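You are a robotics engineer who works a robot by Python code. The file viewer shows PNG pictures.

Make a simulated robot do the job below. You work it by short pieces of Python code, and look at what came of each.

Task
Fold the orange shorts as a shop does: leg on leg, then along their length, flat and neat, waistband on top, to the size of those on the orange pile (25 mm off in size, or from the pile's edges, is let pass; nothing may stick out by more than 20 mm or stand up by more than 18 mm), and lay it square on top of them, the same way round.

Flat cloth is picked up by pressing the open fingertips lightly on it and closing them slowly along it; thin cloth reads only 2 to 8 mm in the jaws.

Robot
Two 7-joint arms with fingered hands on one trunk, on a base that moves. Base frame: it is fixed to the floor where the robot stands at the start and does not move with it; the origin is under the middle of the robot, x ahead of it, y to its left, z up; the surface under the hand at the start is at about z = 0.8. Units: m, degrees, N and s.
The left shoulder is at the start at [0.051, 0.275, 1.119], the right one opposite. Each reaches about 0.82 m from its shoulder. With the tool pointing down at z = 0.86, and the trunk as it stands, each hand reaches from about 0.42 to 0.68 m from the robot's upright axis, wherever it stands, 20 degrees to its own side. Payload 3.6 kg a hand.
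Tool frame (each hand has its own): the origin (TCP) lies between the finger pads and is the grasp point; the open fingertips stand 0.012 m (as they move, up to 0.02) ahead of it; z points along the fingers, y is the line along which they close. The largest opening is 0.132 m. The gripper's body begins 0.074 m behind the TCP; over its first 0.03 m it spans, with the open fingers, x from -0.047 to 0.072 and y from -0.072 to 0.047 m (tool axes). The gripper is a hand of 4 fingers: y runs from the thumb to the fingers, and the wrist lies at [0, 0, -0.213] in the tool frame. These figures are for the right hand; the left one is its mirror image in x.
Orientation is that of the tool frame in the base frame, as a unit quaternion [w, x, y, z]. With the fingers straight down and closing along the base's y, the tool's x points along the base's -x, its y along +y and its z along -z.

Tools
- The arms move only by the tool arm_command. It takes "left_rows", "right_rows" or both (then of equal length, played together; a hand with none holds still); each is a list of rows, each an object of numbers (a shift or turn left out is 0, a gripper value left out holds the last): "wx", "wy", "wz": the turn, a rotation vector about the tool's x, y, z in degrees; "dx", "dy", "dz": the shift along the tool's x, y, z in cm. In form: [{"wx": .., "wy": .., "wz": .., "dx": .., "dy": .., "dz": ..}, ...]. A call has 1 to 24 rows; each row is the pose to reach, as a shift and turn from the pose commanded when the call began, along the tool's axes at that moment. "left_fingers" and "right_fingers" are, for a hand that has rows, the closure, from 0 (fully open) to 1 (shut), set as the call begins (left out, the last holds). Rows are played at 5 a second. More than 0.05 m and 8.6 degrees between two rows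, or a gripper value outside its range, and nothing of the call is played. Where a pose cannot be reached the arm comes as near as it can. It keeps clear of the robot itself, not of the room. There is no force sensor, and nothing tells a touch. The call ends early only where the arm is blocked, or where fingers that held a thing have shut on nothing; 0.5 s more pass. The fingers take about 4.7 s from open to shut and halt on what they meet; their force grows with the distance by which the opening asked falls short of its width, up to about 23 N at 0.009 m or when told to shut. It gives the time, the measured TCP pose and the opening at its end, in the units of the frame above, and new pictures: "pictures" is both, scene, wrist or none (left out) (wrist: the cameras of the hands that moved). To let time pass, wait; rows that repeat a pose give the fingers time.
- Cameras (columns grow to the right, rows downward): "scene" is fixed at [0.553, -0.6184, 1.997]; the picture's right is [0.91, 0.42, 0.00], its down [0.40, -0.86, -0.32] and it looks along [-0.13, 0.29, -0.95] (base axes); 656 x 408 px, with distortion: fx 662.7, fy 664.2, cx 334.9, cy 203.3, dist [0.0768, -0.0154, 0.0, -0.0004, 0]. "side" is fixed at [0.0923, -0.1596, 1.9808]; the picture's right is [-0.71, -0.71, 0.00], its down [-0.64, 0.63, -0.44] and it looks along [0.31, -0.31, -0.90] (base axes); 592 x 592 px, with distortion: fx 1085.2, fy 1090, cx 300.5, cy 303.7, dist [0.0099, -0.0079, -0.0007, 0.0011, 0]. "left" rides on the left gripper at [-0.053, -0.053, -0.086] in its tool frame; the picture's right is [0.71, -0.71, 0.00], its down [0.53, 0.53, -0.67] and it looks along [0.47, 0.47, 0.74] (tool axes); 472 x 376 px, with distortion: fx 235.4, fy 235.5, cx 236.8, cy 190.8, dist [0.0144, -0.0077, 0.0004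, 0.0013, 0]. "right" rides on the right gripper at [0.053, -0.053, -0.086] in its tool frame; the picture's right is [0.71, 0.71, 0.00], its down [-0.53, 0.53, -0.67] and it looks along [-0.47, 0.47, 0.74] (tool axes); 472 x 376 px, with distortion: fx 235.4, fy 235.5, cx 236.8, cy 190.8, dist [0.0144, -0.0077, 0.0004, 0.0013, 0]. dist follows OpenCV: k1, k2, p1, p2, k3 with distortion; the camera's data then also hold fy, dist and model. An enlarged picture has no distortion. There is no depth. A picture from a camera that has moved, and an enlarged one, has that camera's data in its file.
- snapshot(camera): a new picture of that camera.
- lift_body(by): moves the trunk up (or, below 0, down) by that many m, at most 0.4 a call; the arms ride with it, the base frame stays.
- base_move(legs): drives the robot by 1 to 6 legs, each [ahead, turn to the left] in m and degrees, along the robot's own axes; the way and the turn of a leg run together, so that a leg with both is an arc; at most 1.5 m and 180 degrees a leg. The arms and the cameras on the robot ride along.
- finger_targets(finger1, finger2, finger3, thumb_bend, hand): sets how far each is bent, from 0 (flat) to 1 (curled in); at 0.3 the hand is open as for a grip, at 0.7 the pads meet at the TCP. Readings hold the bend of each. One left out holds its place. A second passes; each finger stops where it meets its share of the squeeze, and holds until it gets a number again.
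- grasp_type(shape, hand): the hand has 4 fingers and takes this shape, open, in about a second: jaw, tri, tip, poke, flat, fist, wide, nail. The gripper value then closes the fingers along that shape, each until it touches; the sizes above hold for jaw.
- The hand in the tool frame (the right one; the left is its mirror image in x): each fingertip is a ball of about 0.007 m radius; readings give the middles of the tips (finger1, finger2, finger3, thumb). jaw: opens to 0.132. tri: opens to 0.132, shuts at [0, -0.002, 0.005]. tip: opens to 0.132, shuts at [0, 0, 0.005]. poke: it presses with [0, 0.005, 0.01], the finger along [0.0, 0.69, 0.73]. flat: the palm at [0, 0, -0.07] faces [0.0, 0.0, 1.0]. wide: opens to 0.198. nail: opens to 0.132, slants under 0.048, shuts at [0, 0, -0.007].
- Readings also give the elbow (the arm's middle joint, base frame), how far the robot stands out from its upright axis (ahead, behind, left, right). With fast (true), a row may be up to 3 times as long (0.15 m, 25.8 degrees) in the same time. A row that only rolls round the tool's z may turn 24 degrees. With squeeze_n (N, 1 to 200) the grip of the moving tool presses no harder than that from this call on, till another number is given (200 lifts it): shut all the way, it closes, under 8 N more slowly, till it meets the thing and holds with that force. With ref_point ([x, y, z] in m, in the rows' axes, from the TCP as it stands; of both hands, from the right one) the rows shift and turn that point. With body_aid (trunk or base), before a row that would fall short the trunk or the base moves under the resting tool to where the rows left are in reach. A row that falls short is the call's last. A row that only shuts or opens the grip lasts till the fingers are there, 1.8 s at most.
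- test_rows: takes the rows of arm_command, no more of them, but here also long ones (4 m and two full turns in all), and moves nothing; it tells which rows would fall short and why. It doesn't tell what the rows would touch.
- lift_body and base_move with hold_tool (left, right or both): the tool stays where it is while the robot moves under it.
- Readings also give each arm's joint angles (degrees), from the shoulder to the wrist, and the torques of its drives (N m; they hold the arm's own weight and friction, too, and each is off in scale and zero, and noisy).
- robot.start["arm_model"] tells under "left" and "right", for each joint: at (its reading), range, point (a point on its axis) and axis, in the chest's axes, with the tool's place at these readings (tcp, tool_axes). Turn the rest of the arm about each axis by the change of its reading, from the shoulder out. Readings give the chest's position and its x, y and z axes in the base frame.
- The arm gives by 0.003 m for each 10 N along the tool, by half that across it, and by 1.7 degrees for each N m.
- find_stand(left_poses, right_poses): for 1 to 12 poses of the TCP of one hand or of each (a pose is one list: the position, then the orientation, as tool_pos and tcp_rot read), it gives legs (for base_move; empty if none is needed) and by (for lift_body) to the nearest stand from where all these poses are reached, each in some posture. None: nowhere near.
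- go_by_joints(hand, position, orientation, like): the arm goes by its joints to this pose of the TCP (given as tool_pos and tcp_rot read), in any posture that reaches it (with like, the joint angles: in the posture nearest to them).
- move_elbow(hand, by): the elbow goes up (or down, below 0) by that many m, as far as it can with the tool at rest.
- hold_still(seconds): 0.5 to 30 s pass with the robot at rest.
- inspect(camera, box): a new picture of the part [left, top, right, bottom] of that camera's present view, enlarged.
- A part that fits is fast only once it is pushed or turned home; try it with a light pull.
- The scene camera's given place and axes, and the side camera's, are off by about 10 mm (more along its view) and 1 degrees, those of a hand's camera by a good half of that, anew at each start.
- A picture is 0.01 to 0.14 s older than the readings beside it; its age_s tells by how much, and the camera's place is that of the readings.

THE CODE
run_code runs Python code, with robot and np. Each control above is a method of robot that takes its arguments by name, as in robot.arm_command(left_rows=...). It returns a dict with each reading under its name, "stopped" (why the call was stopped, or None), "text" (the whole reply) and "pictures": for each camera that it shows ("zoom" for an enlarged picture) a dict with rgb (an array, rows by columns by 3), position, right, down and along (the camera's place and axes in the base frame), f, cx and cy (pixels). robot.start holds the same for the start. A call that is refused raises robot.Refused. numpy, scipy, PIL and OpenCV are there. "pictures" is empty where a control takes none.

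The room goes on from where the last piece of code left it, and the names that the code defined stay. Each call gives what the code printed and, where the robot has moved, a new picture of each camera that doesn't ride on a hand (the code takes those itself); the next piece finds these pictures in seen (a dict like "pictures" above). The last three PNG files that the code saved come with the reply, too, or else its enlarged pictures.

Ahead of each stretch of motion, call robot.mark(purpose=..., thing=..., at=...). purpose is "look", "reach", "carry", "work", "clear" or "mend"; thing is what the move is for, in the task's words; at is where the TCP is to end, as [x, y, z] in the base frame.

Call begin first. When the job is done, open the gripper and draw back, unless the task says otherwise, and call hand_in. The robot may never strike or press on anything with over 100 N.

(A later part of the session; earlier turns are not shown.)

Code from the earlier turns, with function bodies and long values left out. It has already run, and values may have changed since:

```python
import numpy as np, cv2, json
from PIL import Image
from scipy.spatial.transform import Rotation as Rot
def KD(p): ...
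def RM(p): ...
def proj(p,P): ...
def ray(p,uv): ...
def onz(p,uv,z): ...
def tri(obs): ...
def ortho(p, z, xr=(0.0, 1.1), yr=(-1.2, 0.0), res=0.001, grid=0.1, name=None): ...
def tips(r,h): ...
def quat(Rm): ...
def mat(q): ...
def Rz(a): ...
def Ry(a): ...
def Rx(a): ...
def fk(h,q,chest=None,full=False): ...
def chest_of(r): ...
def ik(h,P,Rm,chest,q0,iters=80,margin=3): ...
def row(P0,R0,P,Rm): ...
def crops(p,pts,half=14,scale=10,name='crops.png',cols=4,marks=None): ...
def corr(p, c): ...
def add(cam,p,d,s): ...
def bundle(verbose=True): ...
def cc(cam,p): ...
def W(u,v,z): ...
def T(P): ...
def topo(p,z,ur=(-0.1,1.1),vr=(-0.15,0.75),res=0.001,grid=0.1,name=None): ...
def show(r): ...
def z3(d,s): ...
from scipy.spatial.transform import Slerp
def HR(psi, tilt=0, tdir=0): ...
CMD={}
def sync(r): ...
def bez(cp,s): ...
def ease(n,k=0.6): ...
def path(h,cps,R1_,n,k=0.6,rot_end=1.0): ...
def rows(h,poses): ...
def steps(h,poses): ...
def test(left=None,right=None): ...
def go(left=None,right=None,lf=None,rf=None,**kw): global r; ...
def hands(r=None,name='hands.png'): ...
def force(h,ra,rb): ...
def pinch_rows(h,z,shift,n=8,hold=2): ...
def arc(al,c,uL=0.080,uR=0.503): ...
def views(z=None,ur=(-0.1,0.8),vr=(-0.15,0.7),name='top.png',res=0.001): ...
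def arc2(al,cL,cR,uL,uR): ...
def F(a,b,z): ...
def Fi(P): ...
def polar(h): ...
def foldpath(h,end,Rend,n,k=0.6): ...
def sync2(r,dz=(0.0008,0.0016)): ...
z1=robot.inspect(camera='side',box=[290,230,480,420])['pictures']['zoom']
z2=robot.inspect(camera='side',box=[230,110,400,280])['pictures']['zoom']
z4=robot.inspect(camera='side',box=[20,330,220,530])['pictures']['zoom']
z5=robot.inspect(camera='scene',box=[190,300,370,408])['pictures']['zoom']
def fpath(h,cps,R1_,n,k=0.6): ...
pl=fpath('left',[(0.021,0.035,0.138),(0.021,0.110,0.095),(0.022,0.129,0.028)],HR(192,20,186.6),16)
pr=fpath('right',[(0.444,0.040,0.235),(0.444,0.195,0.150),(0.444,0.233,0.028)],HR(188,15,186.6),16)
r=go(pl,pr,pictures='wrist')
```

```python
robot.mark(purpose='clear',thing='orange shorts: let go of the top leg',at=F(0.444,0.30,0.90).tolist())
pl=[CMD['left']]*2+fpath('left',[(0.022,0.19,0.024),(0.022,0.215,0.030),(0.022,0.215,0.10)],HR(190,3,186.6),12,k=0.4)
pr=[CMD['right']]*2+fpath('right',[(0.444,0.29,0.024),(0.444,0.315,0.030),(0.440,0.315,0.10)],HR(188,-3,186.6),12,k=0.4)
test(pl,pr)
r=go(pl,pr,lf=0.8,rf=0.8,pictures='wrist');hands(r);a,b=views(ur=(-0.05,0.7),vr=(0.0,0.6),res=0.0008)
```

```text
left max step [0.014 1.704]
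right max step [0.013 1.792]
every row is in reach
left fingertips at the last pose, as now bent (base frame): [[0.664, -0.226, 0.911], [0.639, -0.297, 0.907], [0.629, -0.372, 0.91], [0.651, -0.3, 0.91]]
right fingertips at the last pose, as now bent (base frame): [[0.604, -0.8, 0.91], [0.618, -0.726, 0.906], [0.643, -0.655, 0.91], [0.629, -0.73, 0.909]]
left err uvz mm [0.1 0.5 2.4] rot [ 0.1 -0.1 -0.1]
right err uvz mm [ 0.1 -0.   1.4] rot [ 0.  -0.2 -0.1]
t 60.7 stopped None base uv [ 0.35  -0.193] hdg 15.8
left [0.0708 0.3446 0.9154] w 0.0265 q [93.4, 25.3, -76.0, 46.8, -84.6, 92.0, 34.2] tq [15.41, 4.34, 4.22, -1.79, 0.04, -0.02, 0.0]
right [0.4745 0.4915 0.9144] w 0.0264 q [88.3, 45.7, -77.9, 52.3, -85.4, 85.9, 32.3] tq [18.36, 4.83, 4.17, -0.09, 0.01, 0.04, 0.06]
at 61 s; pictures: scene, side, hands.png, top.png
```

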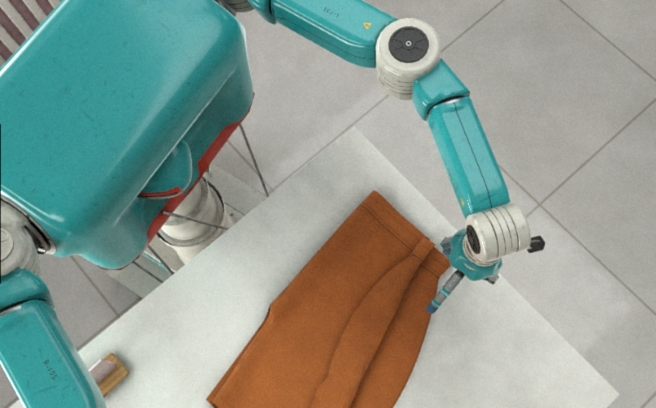

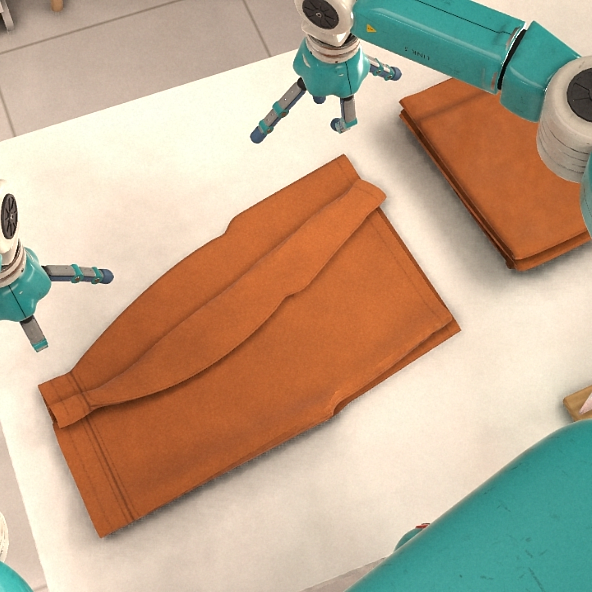

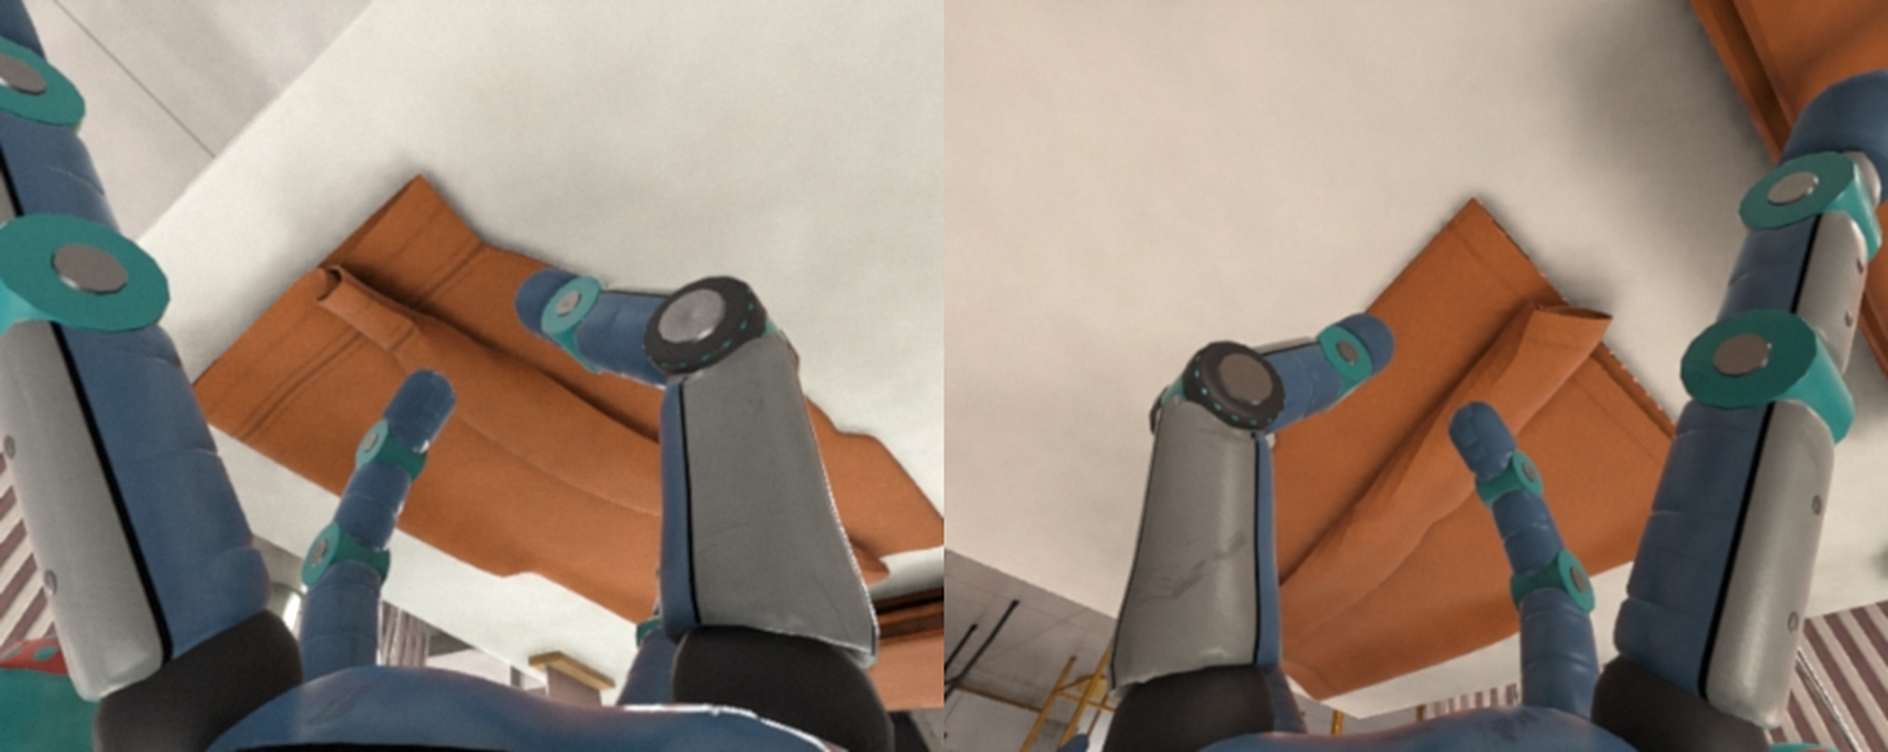

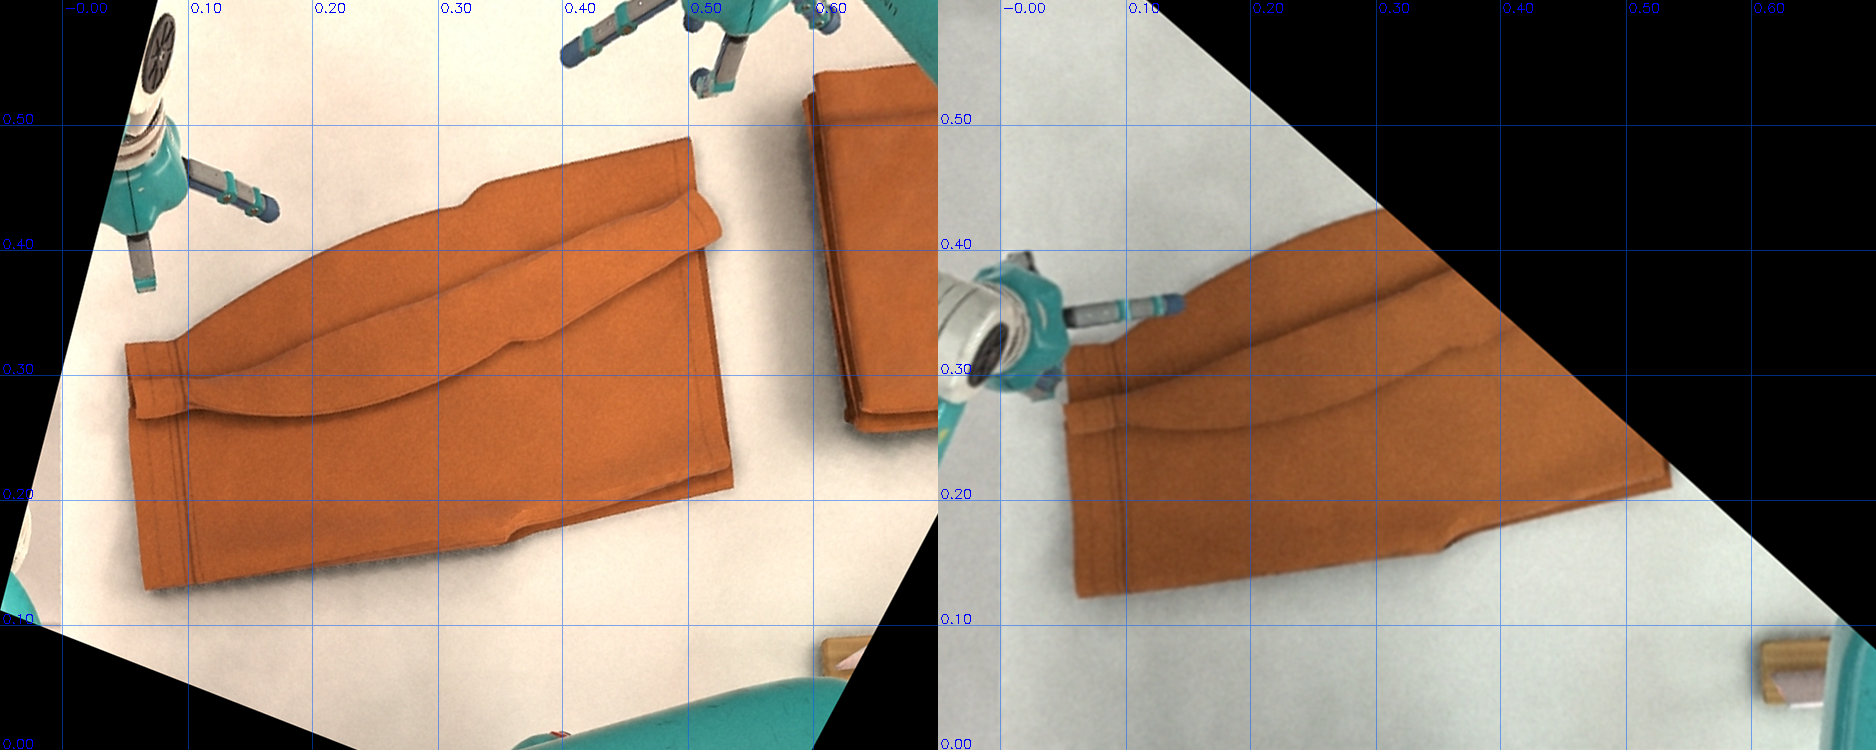

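```python
robot.mark(purpose='mend',thing='orange shorts: brush the rolled-back edge open',at=F(0.37,0.29,0.83).tolist())
pl=fpath('left',[(0.08,0.13,0.10),(0.100,0.096,0.08),(0.100,0.096,0.011)],HR(96.6),19,k=0.5)
pr=fpath('right',[(0.39,0.19,0.10),(0.368,0.150,0.08),(0.368,0.150,0.012)],HR(291.6),19,k=0.5)
def reroute(h,ps,Rend,frac):
    sl=Slerp([0,1],Rot.from_matrix([CMD[h][1],Rend]));n=len(ps)
    return [(p[0],sl(min(1,(i+1)/(n*frac))).as_matrix()) for i,p in enumerate(ps)]
pl=reroute('left',pl,HR(96.6),0.72);pr=reroute('right',pr,HR(291.6),0.72)
print([round(p[0][2],3) for p in pl])
test(pl,pr)
```

```text
[np.float64(0.913), np.float64(0.913), np.float64(0.913), np.float64(0.912), np.float64(0.912), np.float64(0.91), np.float64(0.909), np.float64(0.906), np.float64(0.903), np.float64(0.899), np.float64(0.892), np.float64(0.885), np.float64(0.875), np.float64(0.865), np.float64(0.855), np.float64(0.846), np.float64(0.837), np.float64(0.83), np.float64(0.824)]
left max step [0.013 6.83 ]
right max step [0.015 7.575]
every row is in reach
left fingertips at the last pose, as now bent (base frame): [[0.603, -0.367, 0.836], [0.516, -0.32, 0.82], [0.419, -0.312, 0.834], [0.505, -0.359, 0.82]]
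right fingertips at the last pose, as now bent (base frame): [[0.578, -0.614, 0.832], [0.485, -0.632, 0.82], [0.39, -0.609, 0.835], [0.486, -0.592, 0.821]]
at 61 s; pictures: scene, side
```

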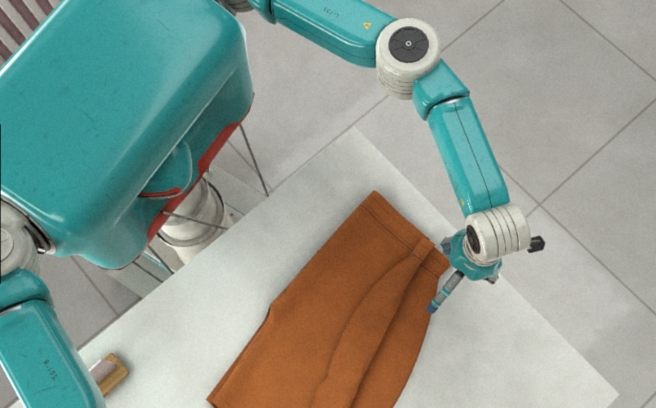

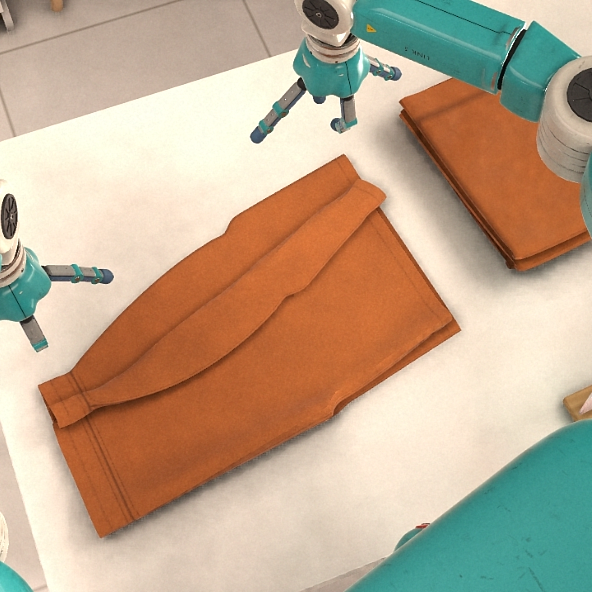

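```python
r=go(pl,pr,lf=0.0,rf=0.0,pictures='wrist');hands(r);print(r['left_fingertips'],r['right_fingertips']);a,b=views(ur=(-0.05,0.7),vr=(0.0,0.6),res=0.0008)
```

```text
left err uvz mm [-0.2  0.   1.4] rot [-0.1  0.1  0.2]
right err uvz mm [ 0.4 -0.2  1.1] rot [ 0.2  0.2 -0. ]
t 64.9 stopped None base uv [ 0.35  -0.193] hdg 15.8
left [0.1616 0.2349 0.8254] w 0.1316 q [83.6, 30.9, -79.2, 88.5, -94.4, 81.9, -24.9] tq [13.17, 3.02, 5.59, -1.03, -0.09, -0.24, 0.07]
right [0.4222 0.3191 0.8261] w 0.1312 q [78.3, 53.1, -79.2, 99.1, -93.3, 78.5, -33.8] tq [15.14, 5.44, 5.5, 0.79, -0.04, -0.03, 0.01]
[[-0.0974, 0.0003, -0.0101], [-0.0002, 0.0731, 0.0053], [0.0959, -0.0002, -0.0092], [-0.0004, -0.0734, 0.0056]] [[0.0921, 0.0, -0.0061], [-0.0003, 0.0733, 0.0055], [-0.0956, -0.0001, -0.0088], [-0.0001, -0.0728, 0.0053]]
at 65 s; pictures: scene, side, hands.png, top.png
```

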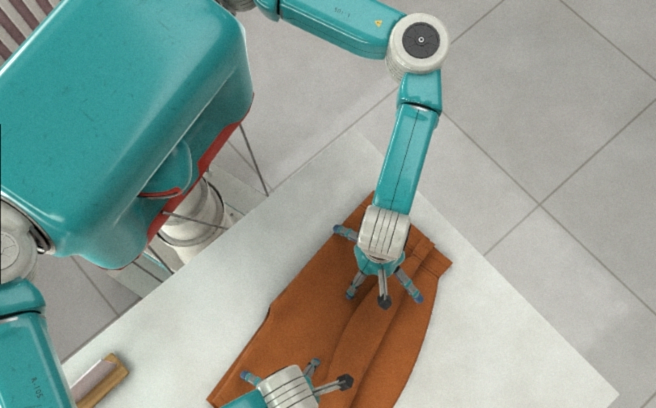

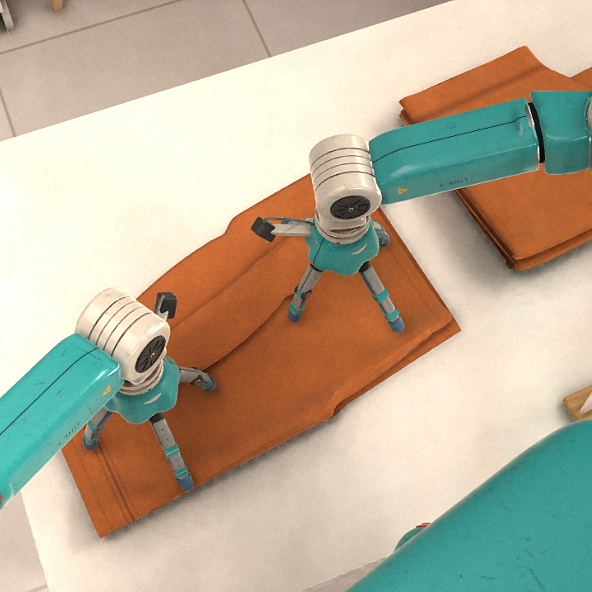

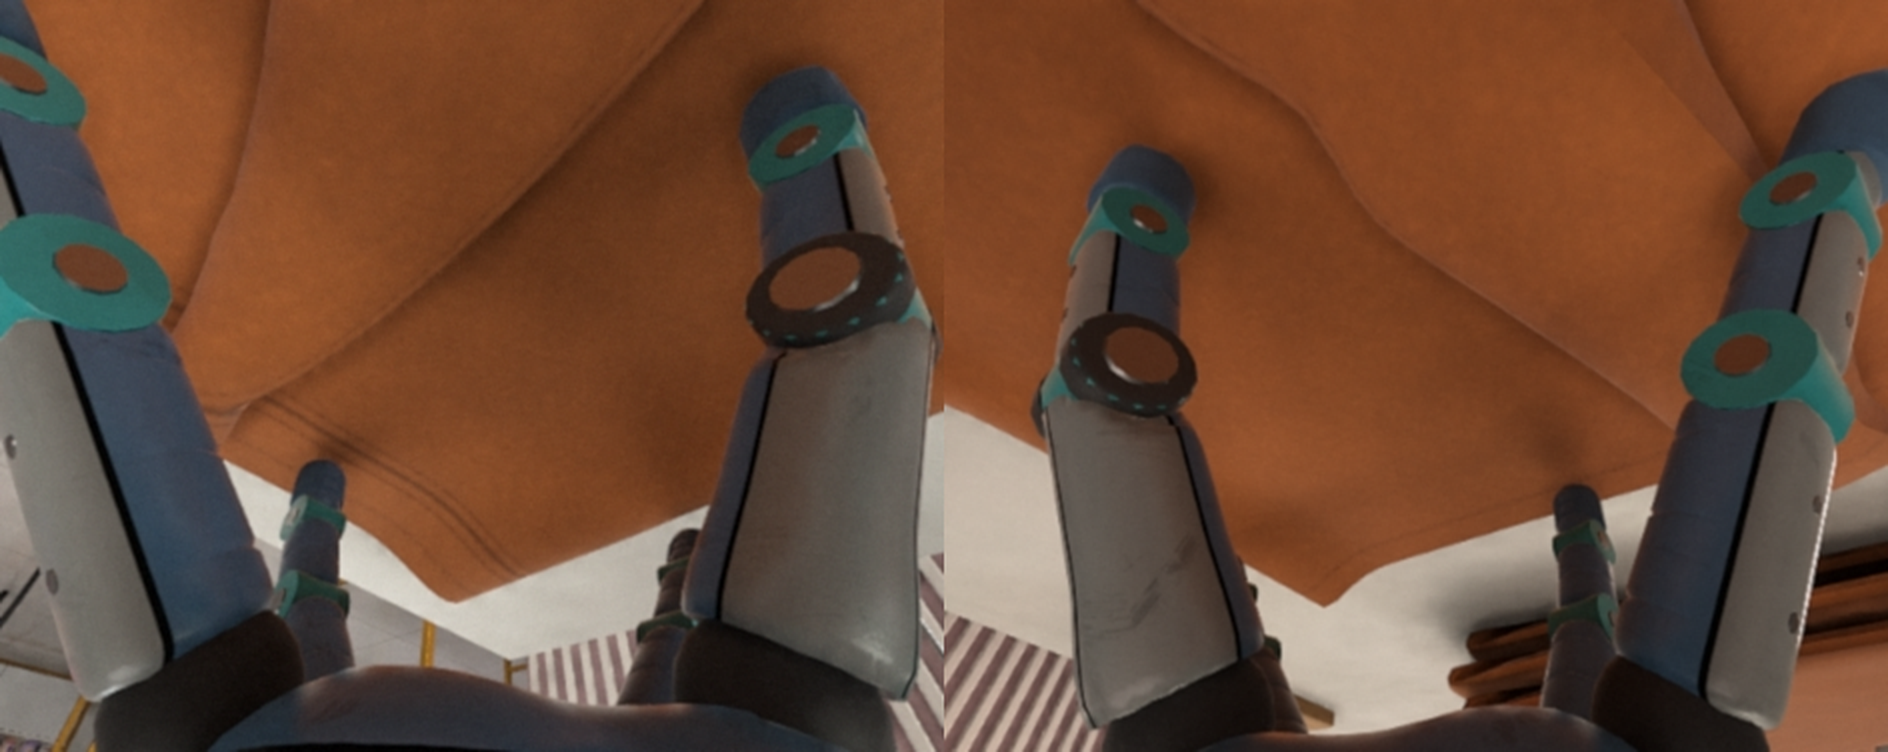

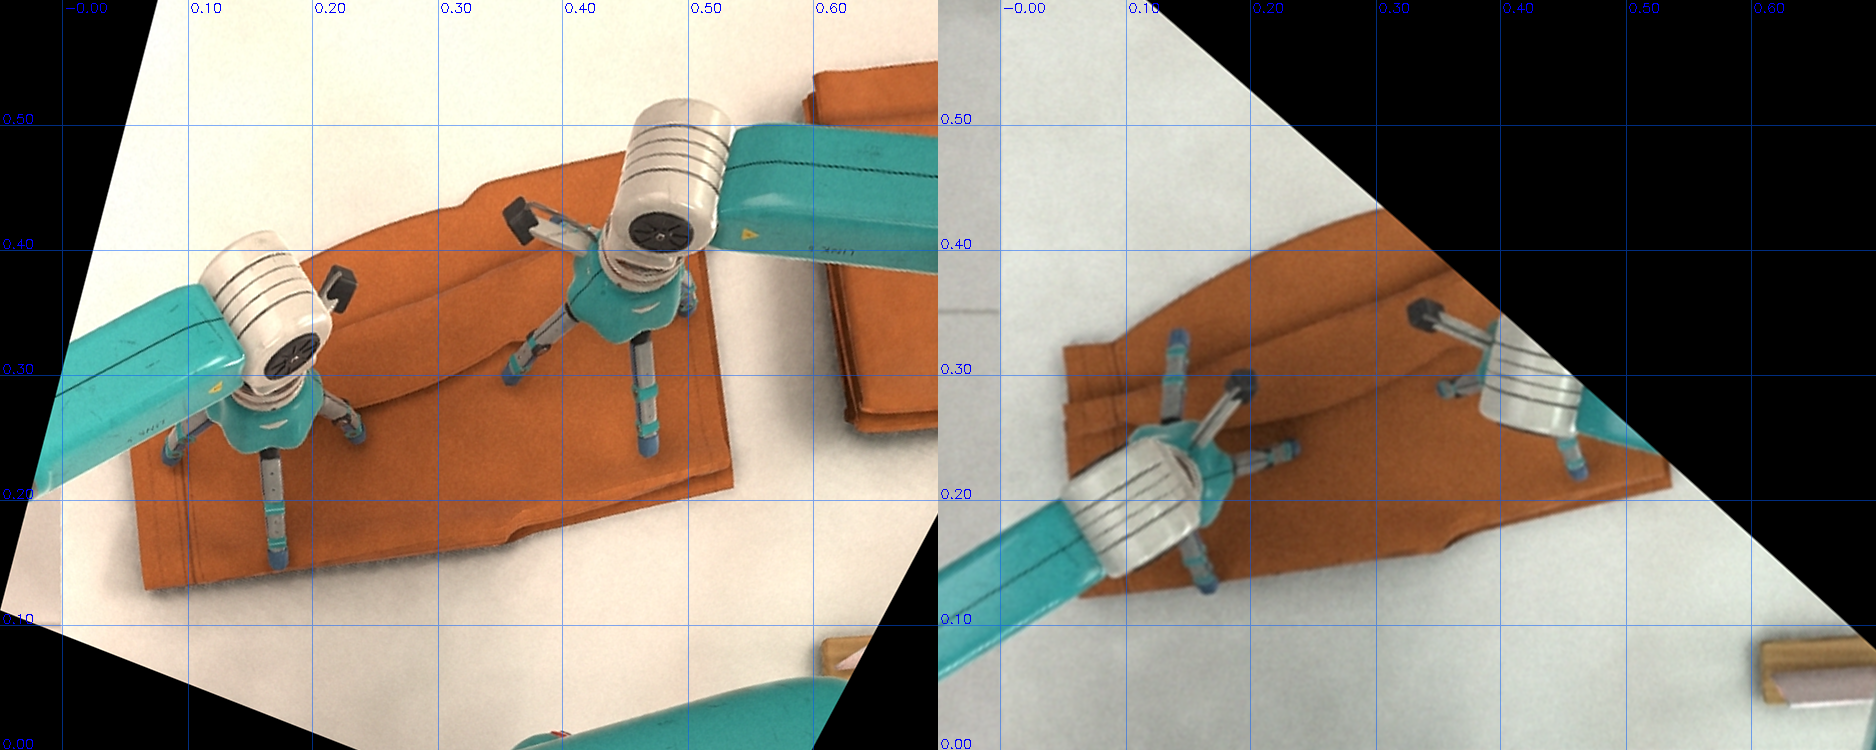

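```python
pl=fpath('left',[(0.100,0.12,0.005),(0.098,0.20,0.008),(0.095,0.245,0.008),(0.095,0.245,0.055)],None,16,k=0.4)
pr=fpath('right',[(0.366,0.175,0.009),(0.358,0.255,0.010),(0.352,0.305,0.010),(0.352,0.305,0.058)],None,16,k=0.4)
print([Fi(p[0]).round(3).tolist() for p in pl])
test(pl,pr)
r=go(pl,pr,pictures='wrist');hands(r);a,b=views(ur=(-0.05,0.7),vr=(0.0,0.6),res=0.0008)
```

```text
[[0.1, 0.103, 0.823], [0.1, 0.112, 0.822], [0.1, 0.122, 0.821], [0.099, 0.133, 0.821], [0.099, 0.144, 0.821], [0.099, 0.157, 0.821], [0.098, 0.169, 0.822], [0.098, 0.182, 0.823], [0.097, 0.195, 0.824], [0.097, 0.208, 0.827], [0.096, 0.219, 0.831], [0.096, 0.23, 0.836], [0.095, 0.238, 0.844], [0.095, 0.243, 0.852], [0.095, 0.245, 0.861], [0.095, 0.245, 0.868]]
left max step [0.013 0.   ]
right max step [0.013 0.   ]
left hand would fall short: row 15, 16 (row 15: the arm is stretched; short by 0.01 m and 0.0 degrees; the last pose is in reach with the trunk moved by -0.05 m; with body_aid the robot looks for a place from which the rows are in reach)
left fingertips at the last pose, as now bent (base frame): [[0.748, -0.405, 0.88], [0.676, -0.307, 0.865], [0.563, -0.35, 0.879], [0.634, -0.447, 0.865]]
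right fingertips at the last pose, as now bent (base frame): [[0.731, -0.644, 0.878], [0.637, -0.714, 0.867], [0.543, -0.638, 0.881], [0.641, -0.568, 0.867]]
left err uvz mm [  0.9  -4.9 -14.2] rot [0.1 0.1 0. ]
right err uvz mm [-0.  -0.6 -5.7] rot [ 0.  -0.4 -0.1]
t 68.4 stopped None base uv [ 0.35  -0.193] hdg 15.8
left [0.1406 0.3774 0.8538] w 0.1316 q [93.4, 1.0, -76.1, 12.5, -88.5, 85.2, -70.1] tq [14.7, 5.07, 1.52, -0.99, -0.03, -0.19, 0.1]
right [0.3881 0.4709 0.8653] w 0.1312 q [86.9, 30.4, -76.9, 40.9, -87.7, 85.5, -68.5] tq [18.9, 5.1, 3.67, 0.43, -0.05, 0.04, 0.1]
at 68 s; pictures: scene, side, hands.png, top.png
```

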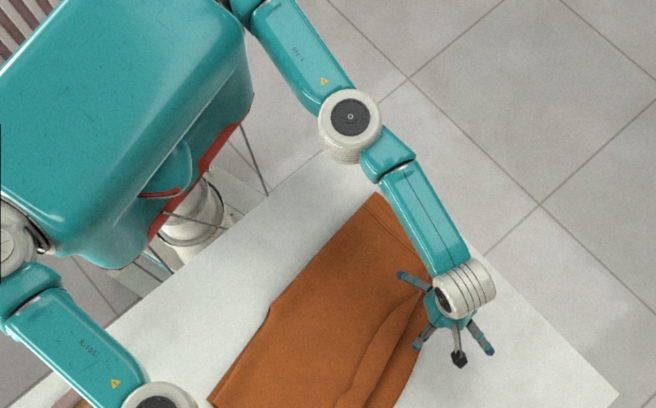

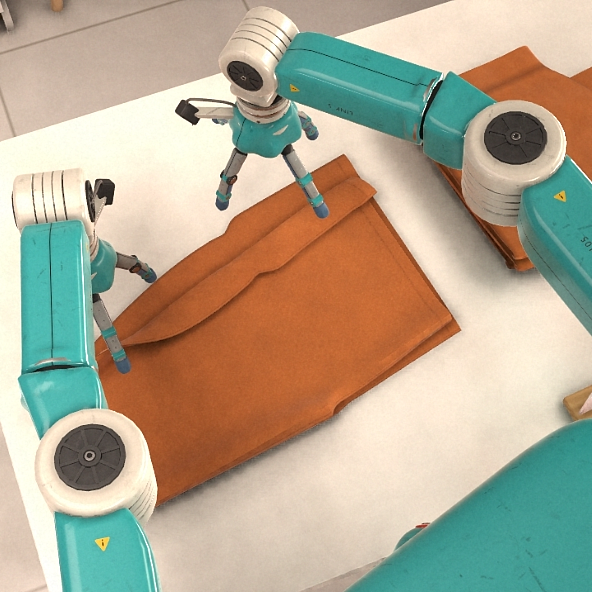

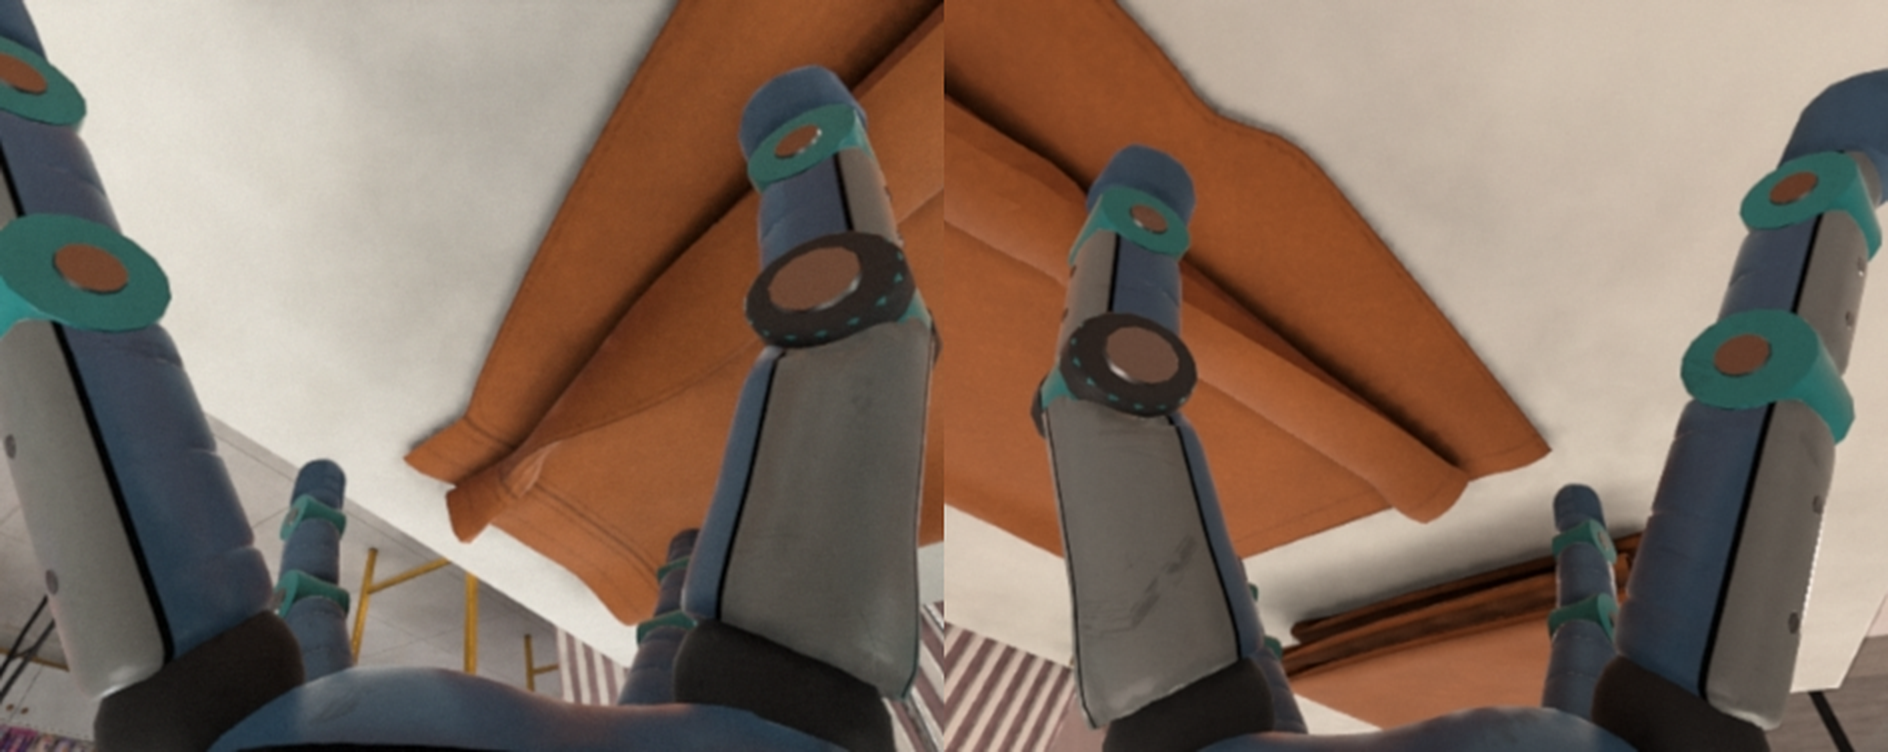

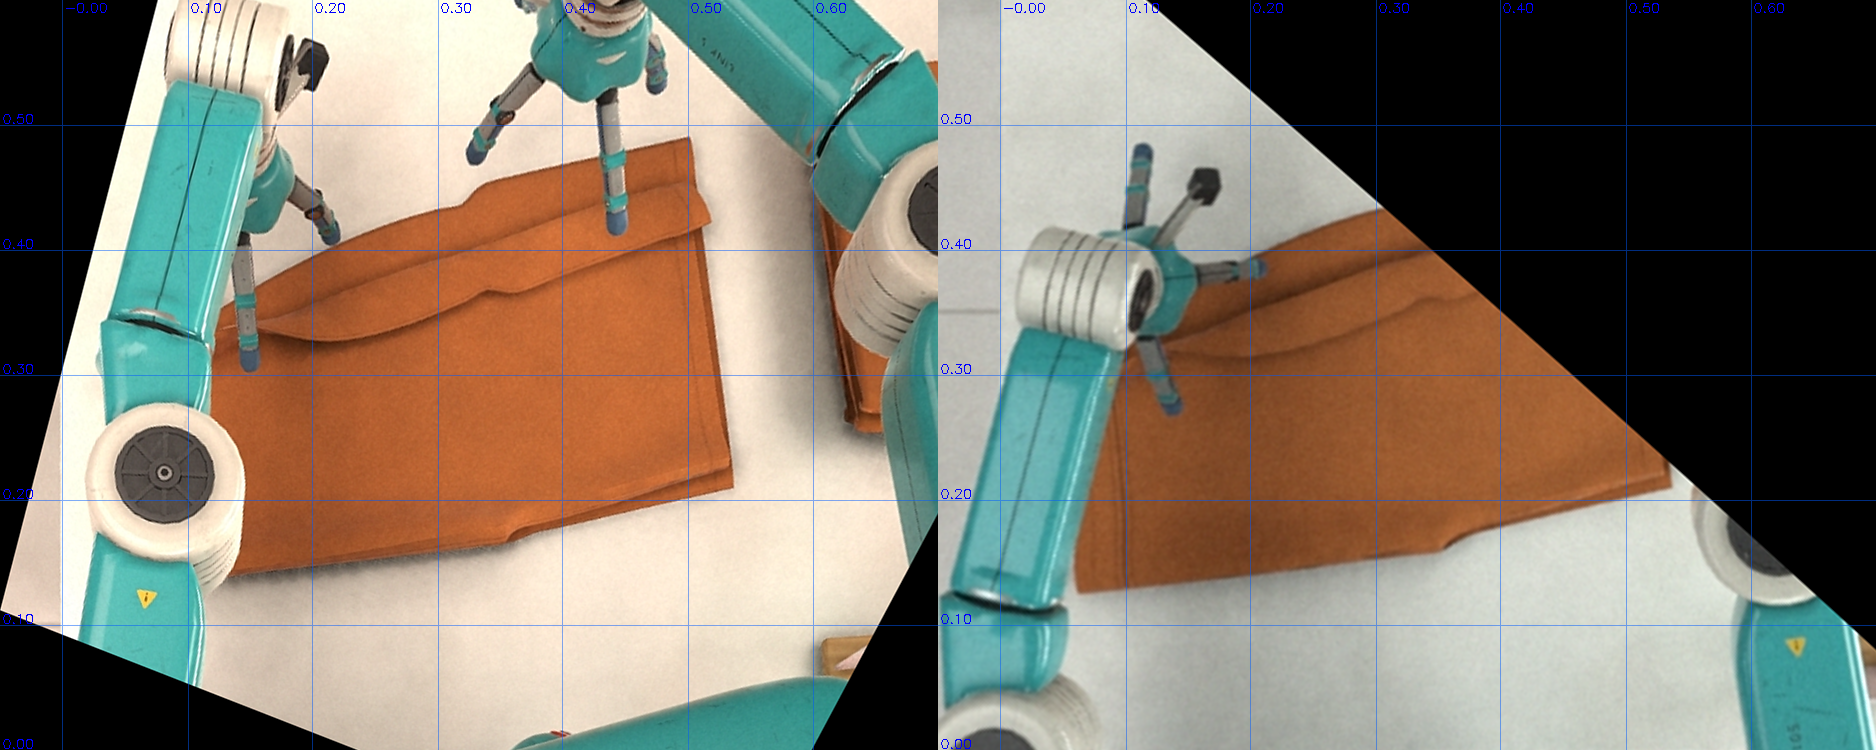

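```python
print(r['text'][-900:])
t=robot.test_rows(left_rows=[dict(dx=0)],right_rows=[dict(dx=0)])['text'];print(t)
print(tips(r,'left').round(3).tolist(),tips(r,'right').round(3).tolist())
print(T(pl[14][0]),T(pr[14][0]))
```

```text
m is stretched; short by 0.01 m and 0.0 degrees)
right_tool_pos: [0.6386, -0.6404, 0.8653]
right_tcp_rot: [0.003, 1.0, -0.015, -0.001]
right_gripper_width: 0.1312
right_shape: tip
right_bend: [0.09, 0.3, 0.05, 0.31]
right_fingertips: [[0.0921, 0.0, -0.0061], [-0.0003, 0.0733, 0.0055], [-0.0956, -0.0001, -0.0088], [-0.0001, -0.0728, 0.0053]]
right_joint angles: [86.9, 30.4, -76.9, 40.9, -87.7, 85.5, -68.5]
right_joint torques: [18.9, 5.1, 3.67, 0.43, -0.05, 0.04, 0.1]
right_elbow: [0.3569, -0.7088, 1.102]
left joints allow a turn about the tool's z of: [100.0, -30.0]
right joints allow a turn about the tool's z of: [240.0, -100.0]
trunk travel left (down, up): [-0.374, 0.302]
robot x, y, heading: [0.0437, -0.3439, -7.4]
stands out: [0.73, 0.26, 0.36, 0.39]
chest position: [0.0532, -0.3445, 1.0966]
chest axes: [[0.9901, -0.1305, -0.051], [0.1307, 0.9914, 0.0001], [0.0506, -0.0067, 0.9987]]
every row is in reach
left fingertips at the last pose, as now bent (base frame): [[0.743, -0.403, 0.864], [0.671, -0.305, 0.849], [0.558, -0.348, 0.863], [0.629, -0.445, 0.849]]
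right fingertips at the last pose, as now bent (base frame): [[0.73, -0.643, 0.871], [0.636, -0.714, 0.86], [0.542, -0.638, 0.874], [0.64, -0.568, 0.86]]
[[0.744, -0.404, 0.864], [0.671, -0.306, 0.849], [0.558, -0.349, 0.863], [0.63, -0.447, 0.848]] [[0.731, -0.643, 0.871], [0.636, -0.714, 0.86], [0.543, -0.637, 0.874], [0.641, -0.568, 0.86]]
[0.13979186 0.3818494  0.8607416 ] [0.38823174 0.47093108 0.86347825]
at 68 s; pictures: scene, side
```

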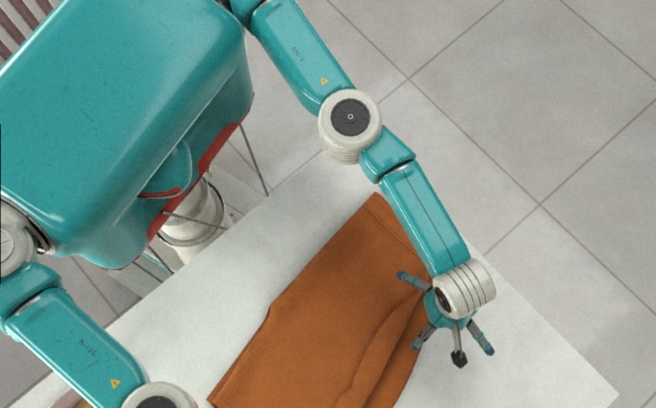

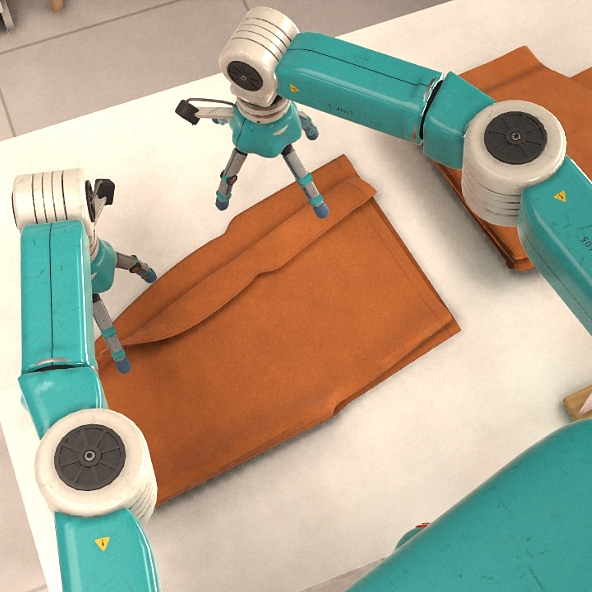

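```python
sync2(r,(0.0014,0.0016))
def chain(h,segs):
    keep=CMD[h];out=[]
    for cps,Rn,n,k in segs:
        out+=fpath(h,cps,Rn,n,k);CMD[h]=out[-1]
    CMD[h]=keep;return out
pl=chain('left',[([(0.097,0.20,0.085),(0.100,0.125,0.085),(0.100,0.132,0.003)],HR(106.6),10,0.5),
                 ([(0.100,0.170,0.001),(0.100,0.212,0.002)],HR(116.6),10,0.3),
                 ([(0.100,0.222,0.012),(0.100,0.215,0.06)],None,4,0.3)])
pr=chain('right',[([(0.352,0.26,0.08),(0.352,0.175,0.08),(0.352,0.183,0.006)],HR(285),10,0.5),
                 ([(0.351,0.235,0.004),(0.350,0.288,0.005)],HR(285),10,0.3),
                 ([(0.350,0.302,0.015),(0.350,0.298,0.063)],None,4,0.3)])
test(pl,pr)
```

```text
left max step [0.02  1.234]
right max step [0.021 0.805]
every row is in reach
left fingertips at the last pose, as now bent (base frame): [[0.722, -0.367, 0.885], [0.621, -0.3, 0.869], [0.529, -0.378, 0.883], [0.629, -0.446, 0.87]]
right fingertips at the last pose, as now bent (base frame): [[0.724, -0.65, 0.883], [0.622, -0.709, 0.872], [0.538, -0.624, 0.886], [0.643, -0.565, 0.873]]
at 68 s; pictures: scene, side
```

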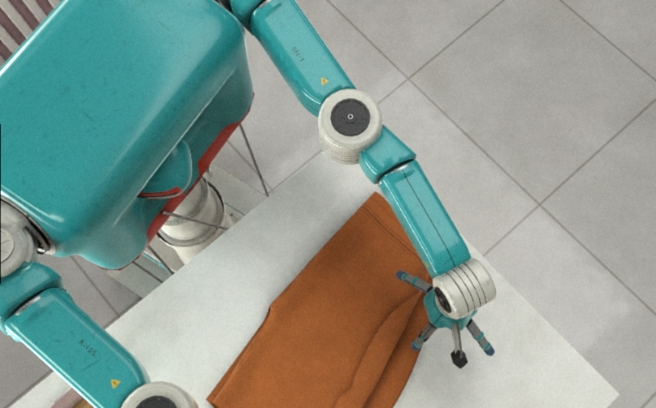

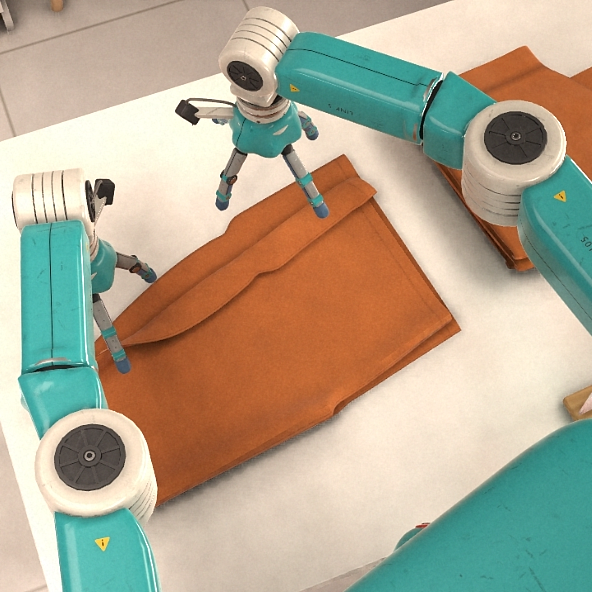

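```python
r=go(pl[:20],pr[:20],pictures='wrist');hands(r);a,b=views(ur=(-0.05,0.7),vr=(0.0,0.6),res=0.0008)
```

```text
left err uvz mm [-1.  -0.2  1.6] rot [-0.2  0.1 -0.2]
right err uvz mm [ 0.7 -0.5  1.9] rot [-0.2  0.2  0.2]
t 73.0 stopped None base uv [ 0.35  -0.193] hdg 15.8
left [0.1475 0.3499 0.8166] w 0.1319 q [87.2, 12.9, -78.2, 41.9, -90.9, 81.8, -33.7] tq [15.22, 4.19, 3.73, -0.87, -0.12, -0.39, 0.03]
right [0.3887 0.4538 0.8199] w 0.1312 q [82.7, 32.4, -78.5, 48.5, -88.4, 80.7, -57.6] tq [18.56, 4.43, 3.77, 0.53, -0.08, -0.12, 0.06]
at 73 s; pictures: scene, side, hands.png, top.png
```

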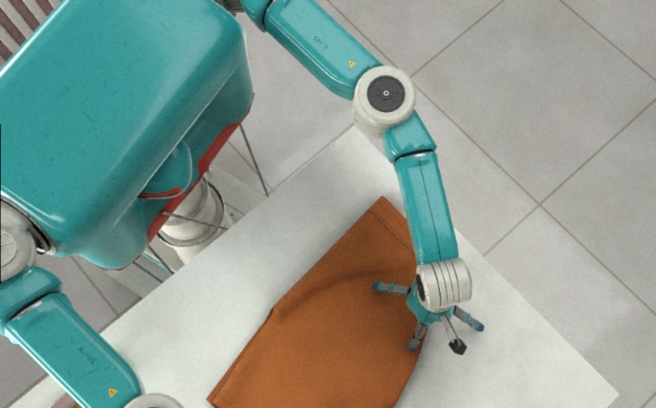

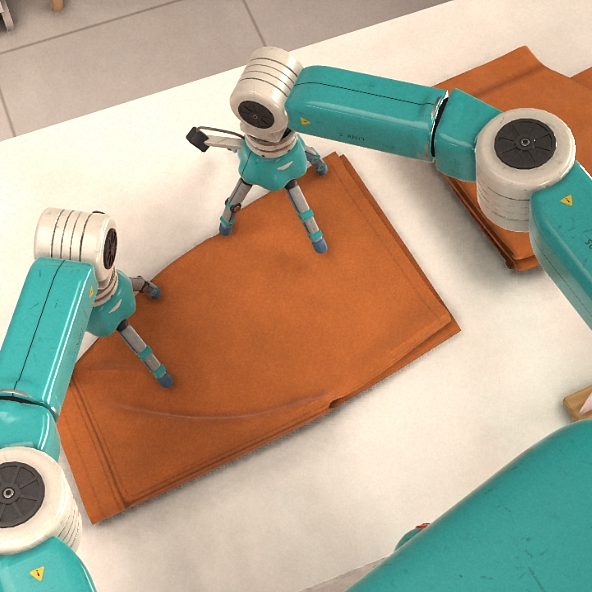

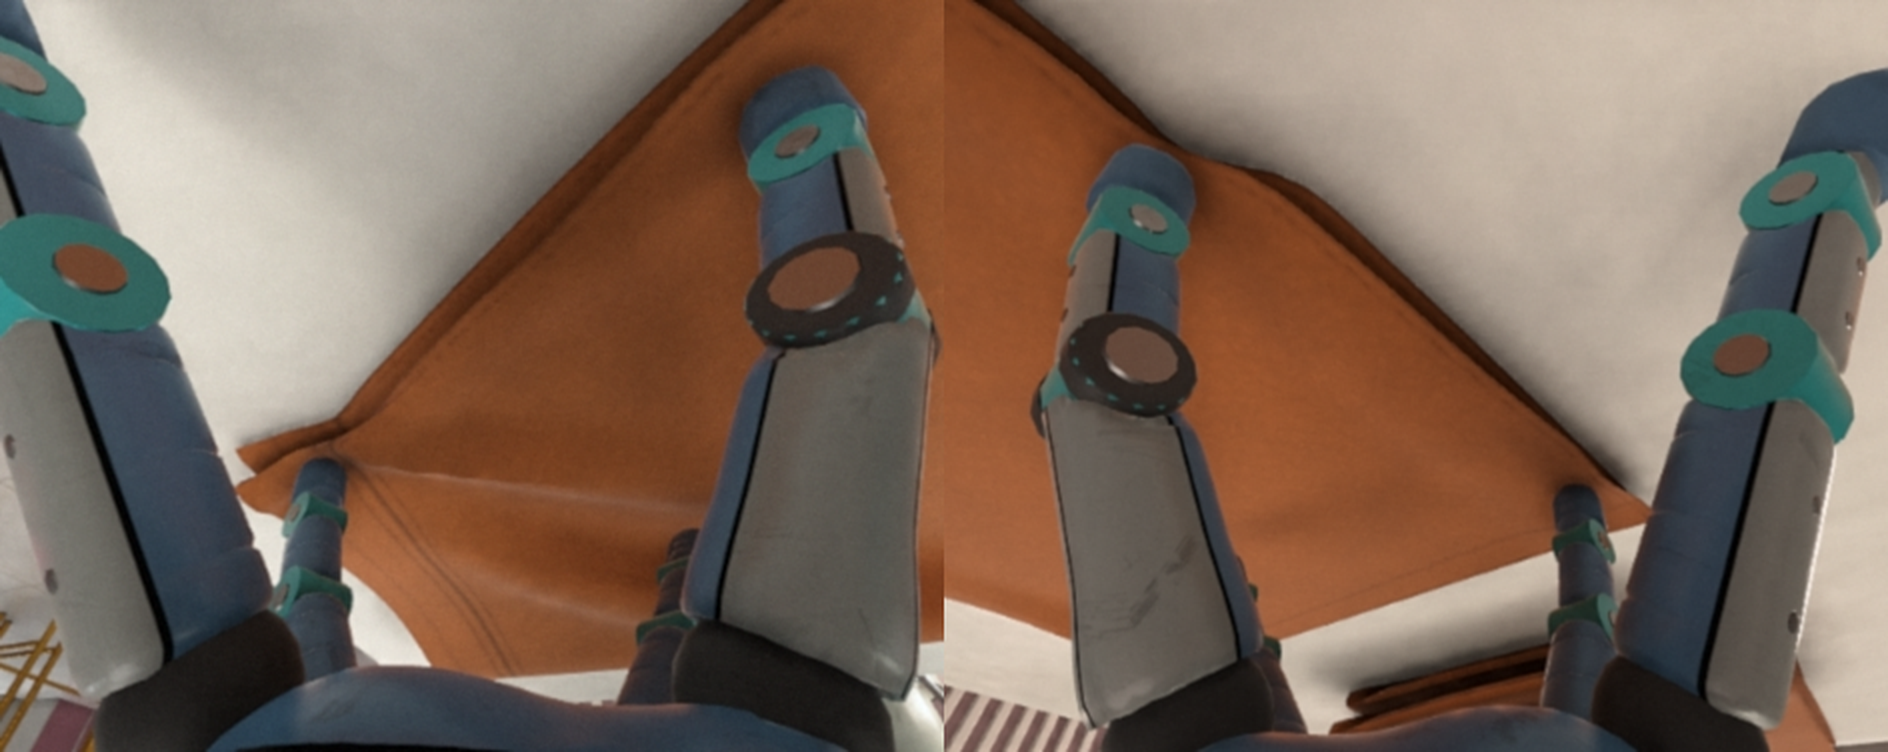

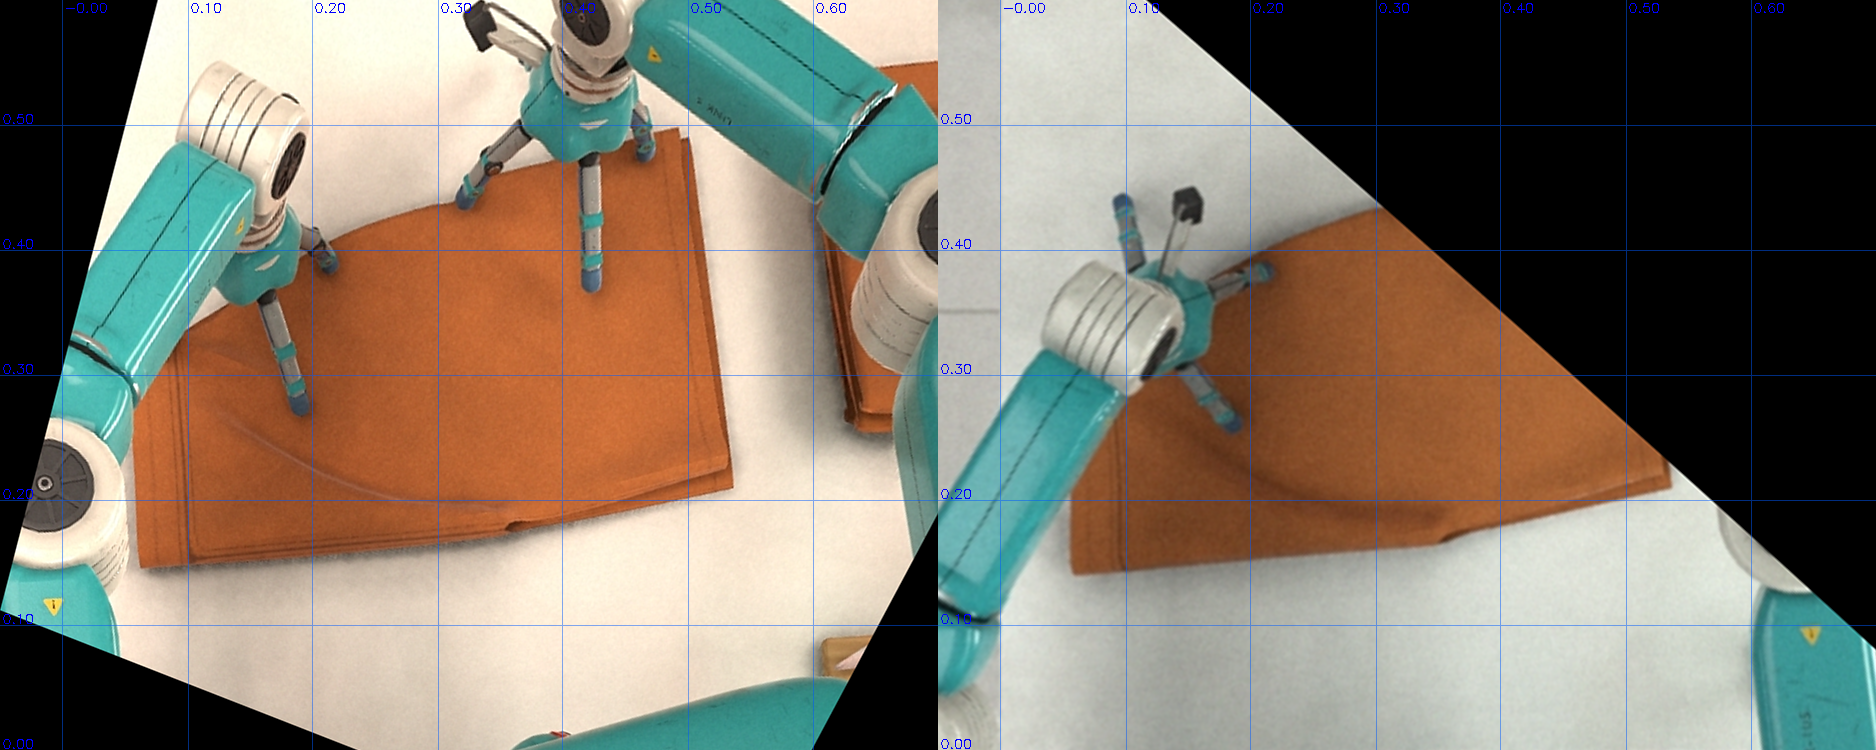

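```python
robot.mark(purpose='reach',thing='orange shorts, both ends of the cross fold',at=F(0.27,0.265,0.815).tolist())
pl=fpath('left',[(0.100,0.212,0.10),(0.20,0.09,0.10),(0.270,0.040,0.065)],HR(96.6),14,k=0.6)
pr=fpath('right',[(0.350,0.290,0.09),(0.29,0.272,0.09),(0.270,0.268,0.065)],HR(276.6),14,k=0.6)
print([round(float(np.linalg.norm(a[0]-b[0])),3) for a,b in zip(pl,pr)])
test(pl,pr)
```

```text
[0.261, 0.26, 0.256, 0.249, 0.24, 0.23, 0.22, 0.212, 0.208, 0.208, 0.211, 0.217, 0.223, 0.228]
left max step [0.027 1.848]
right max step [0.013 0.776]
every row is in reach
left fingertips at the last pose, as now bent (base frame): [[0.501, -0.513, 0.89], [0.429, -0.415, 0.874], [0.317, -0.458, 0.888], [0.387, -0.555, 0.875]]
right fingertips at the last pose, as now bent (base frame): [[0.715, -0.578, 0.886], [0.606, -0.622, 0.874], [0.535, -0.525, 0.889], [0.647, -0.482, 0.875]]
at 73 s; pictures: scene, side
```

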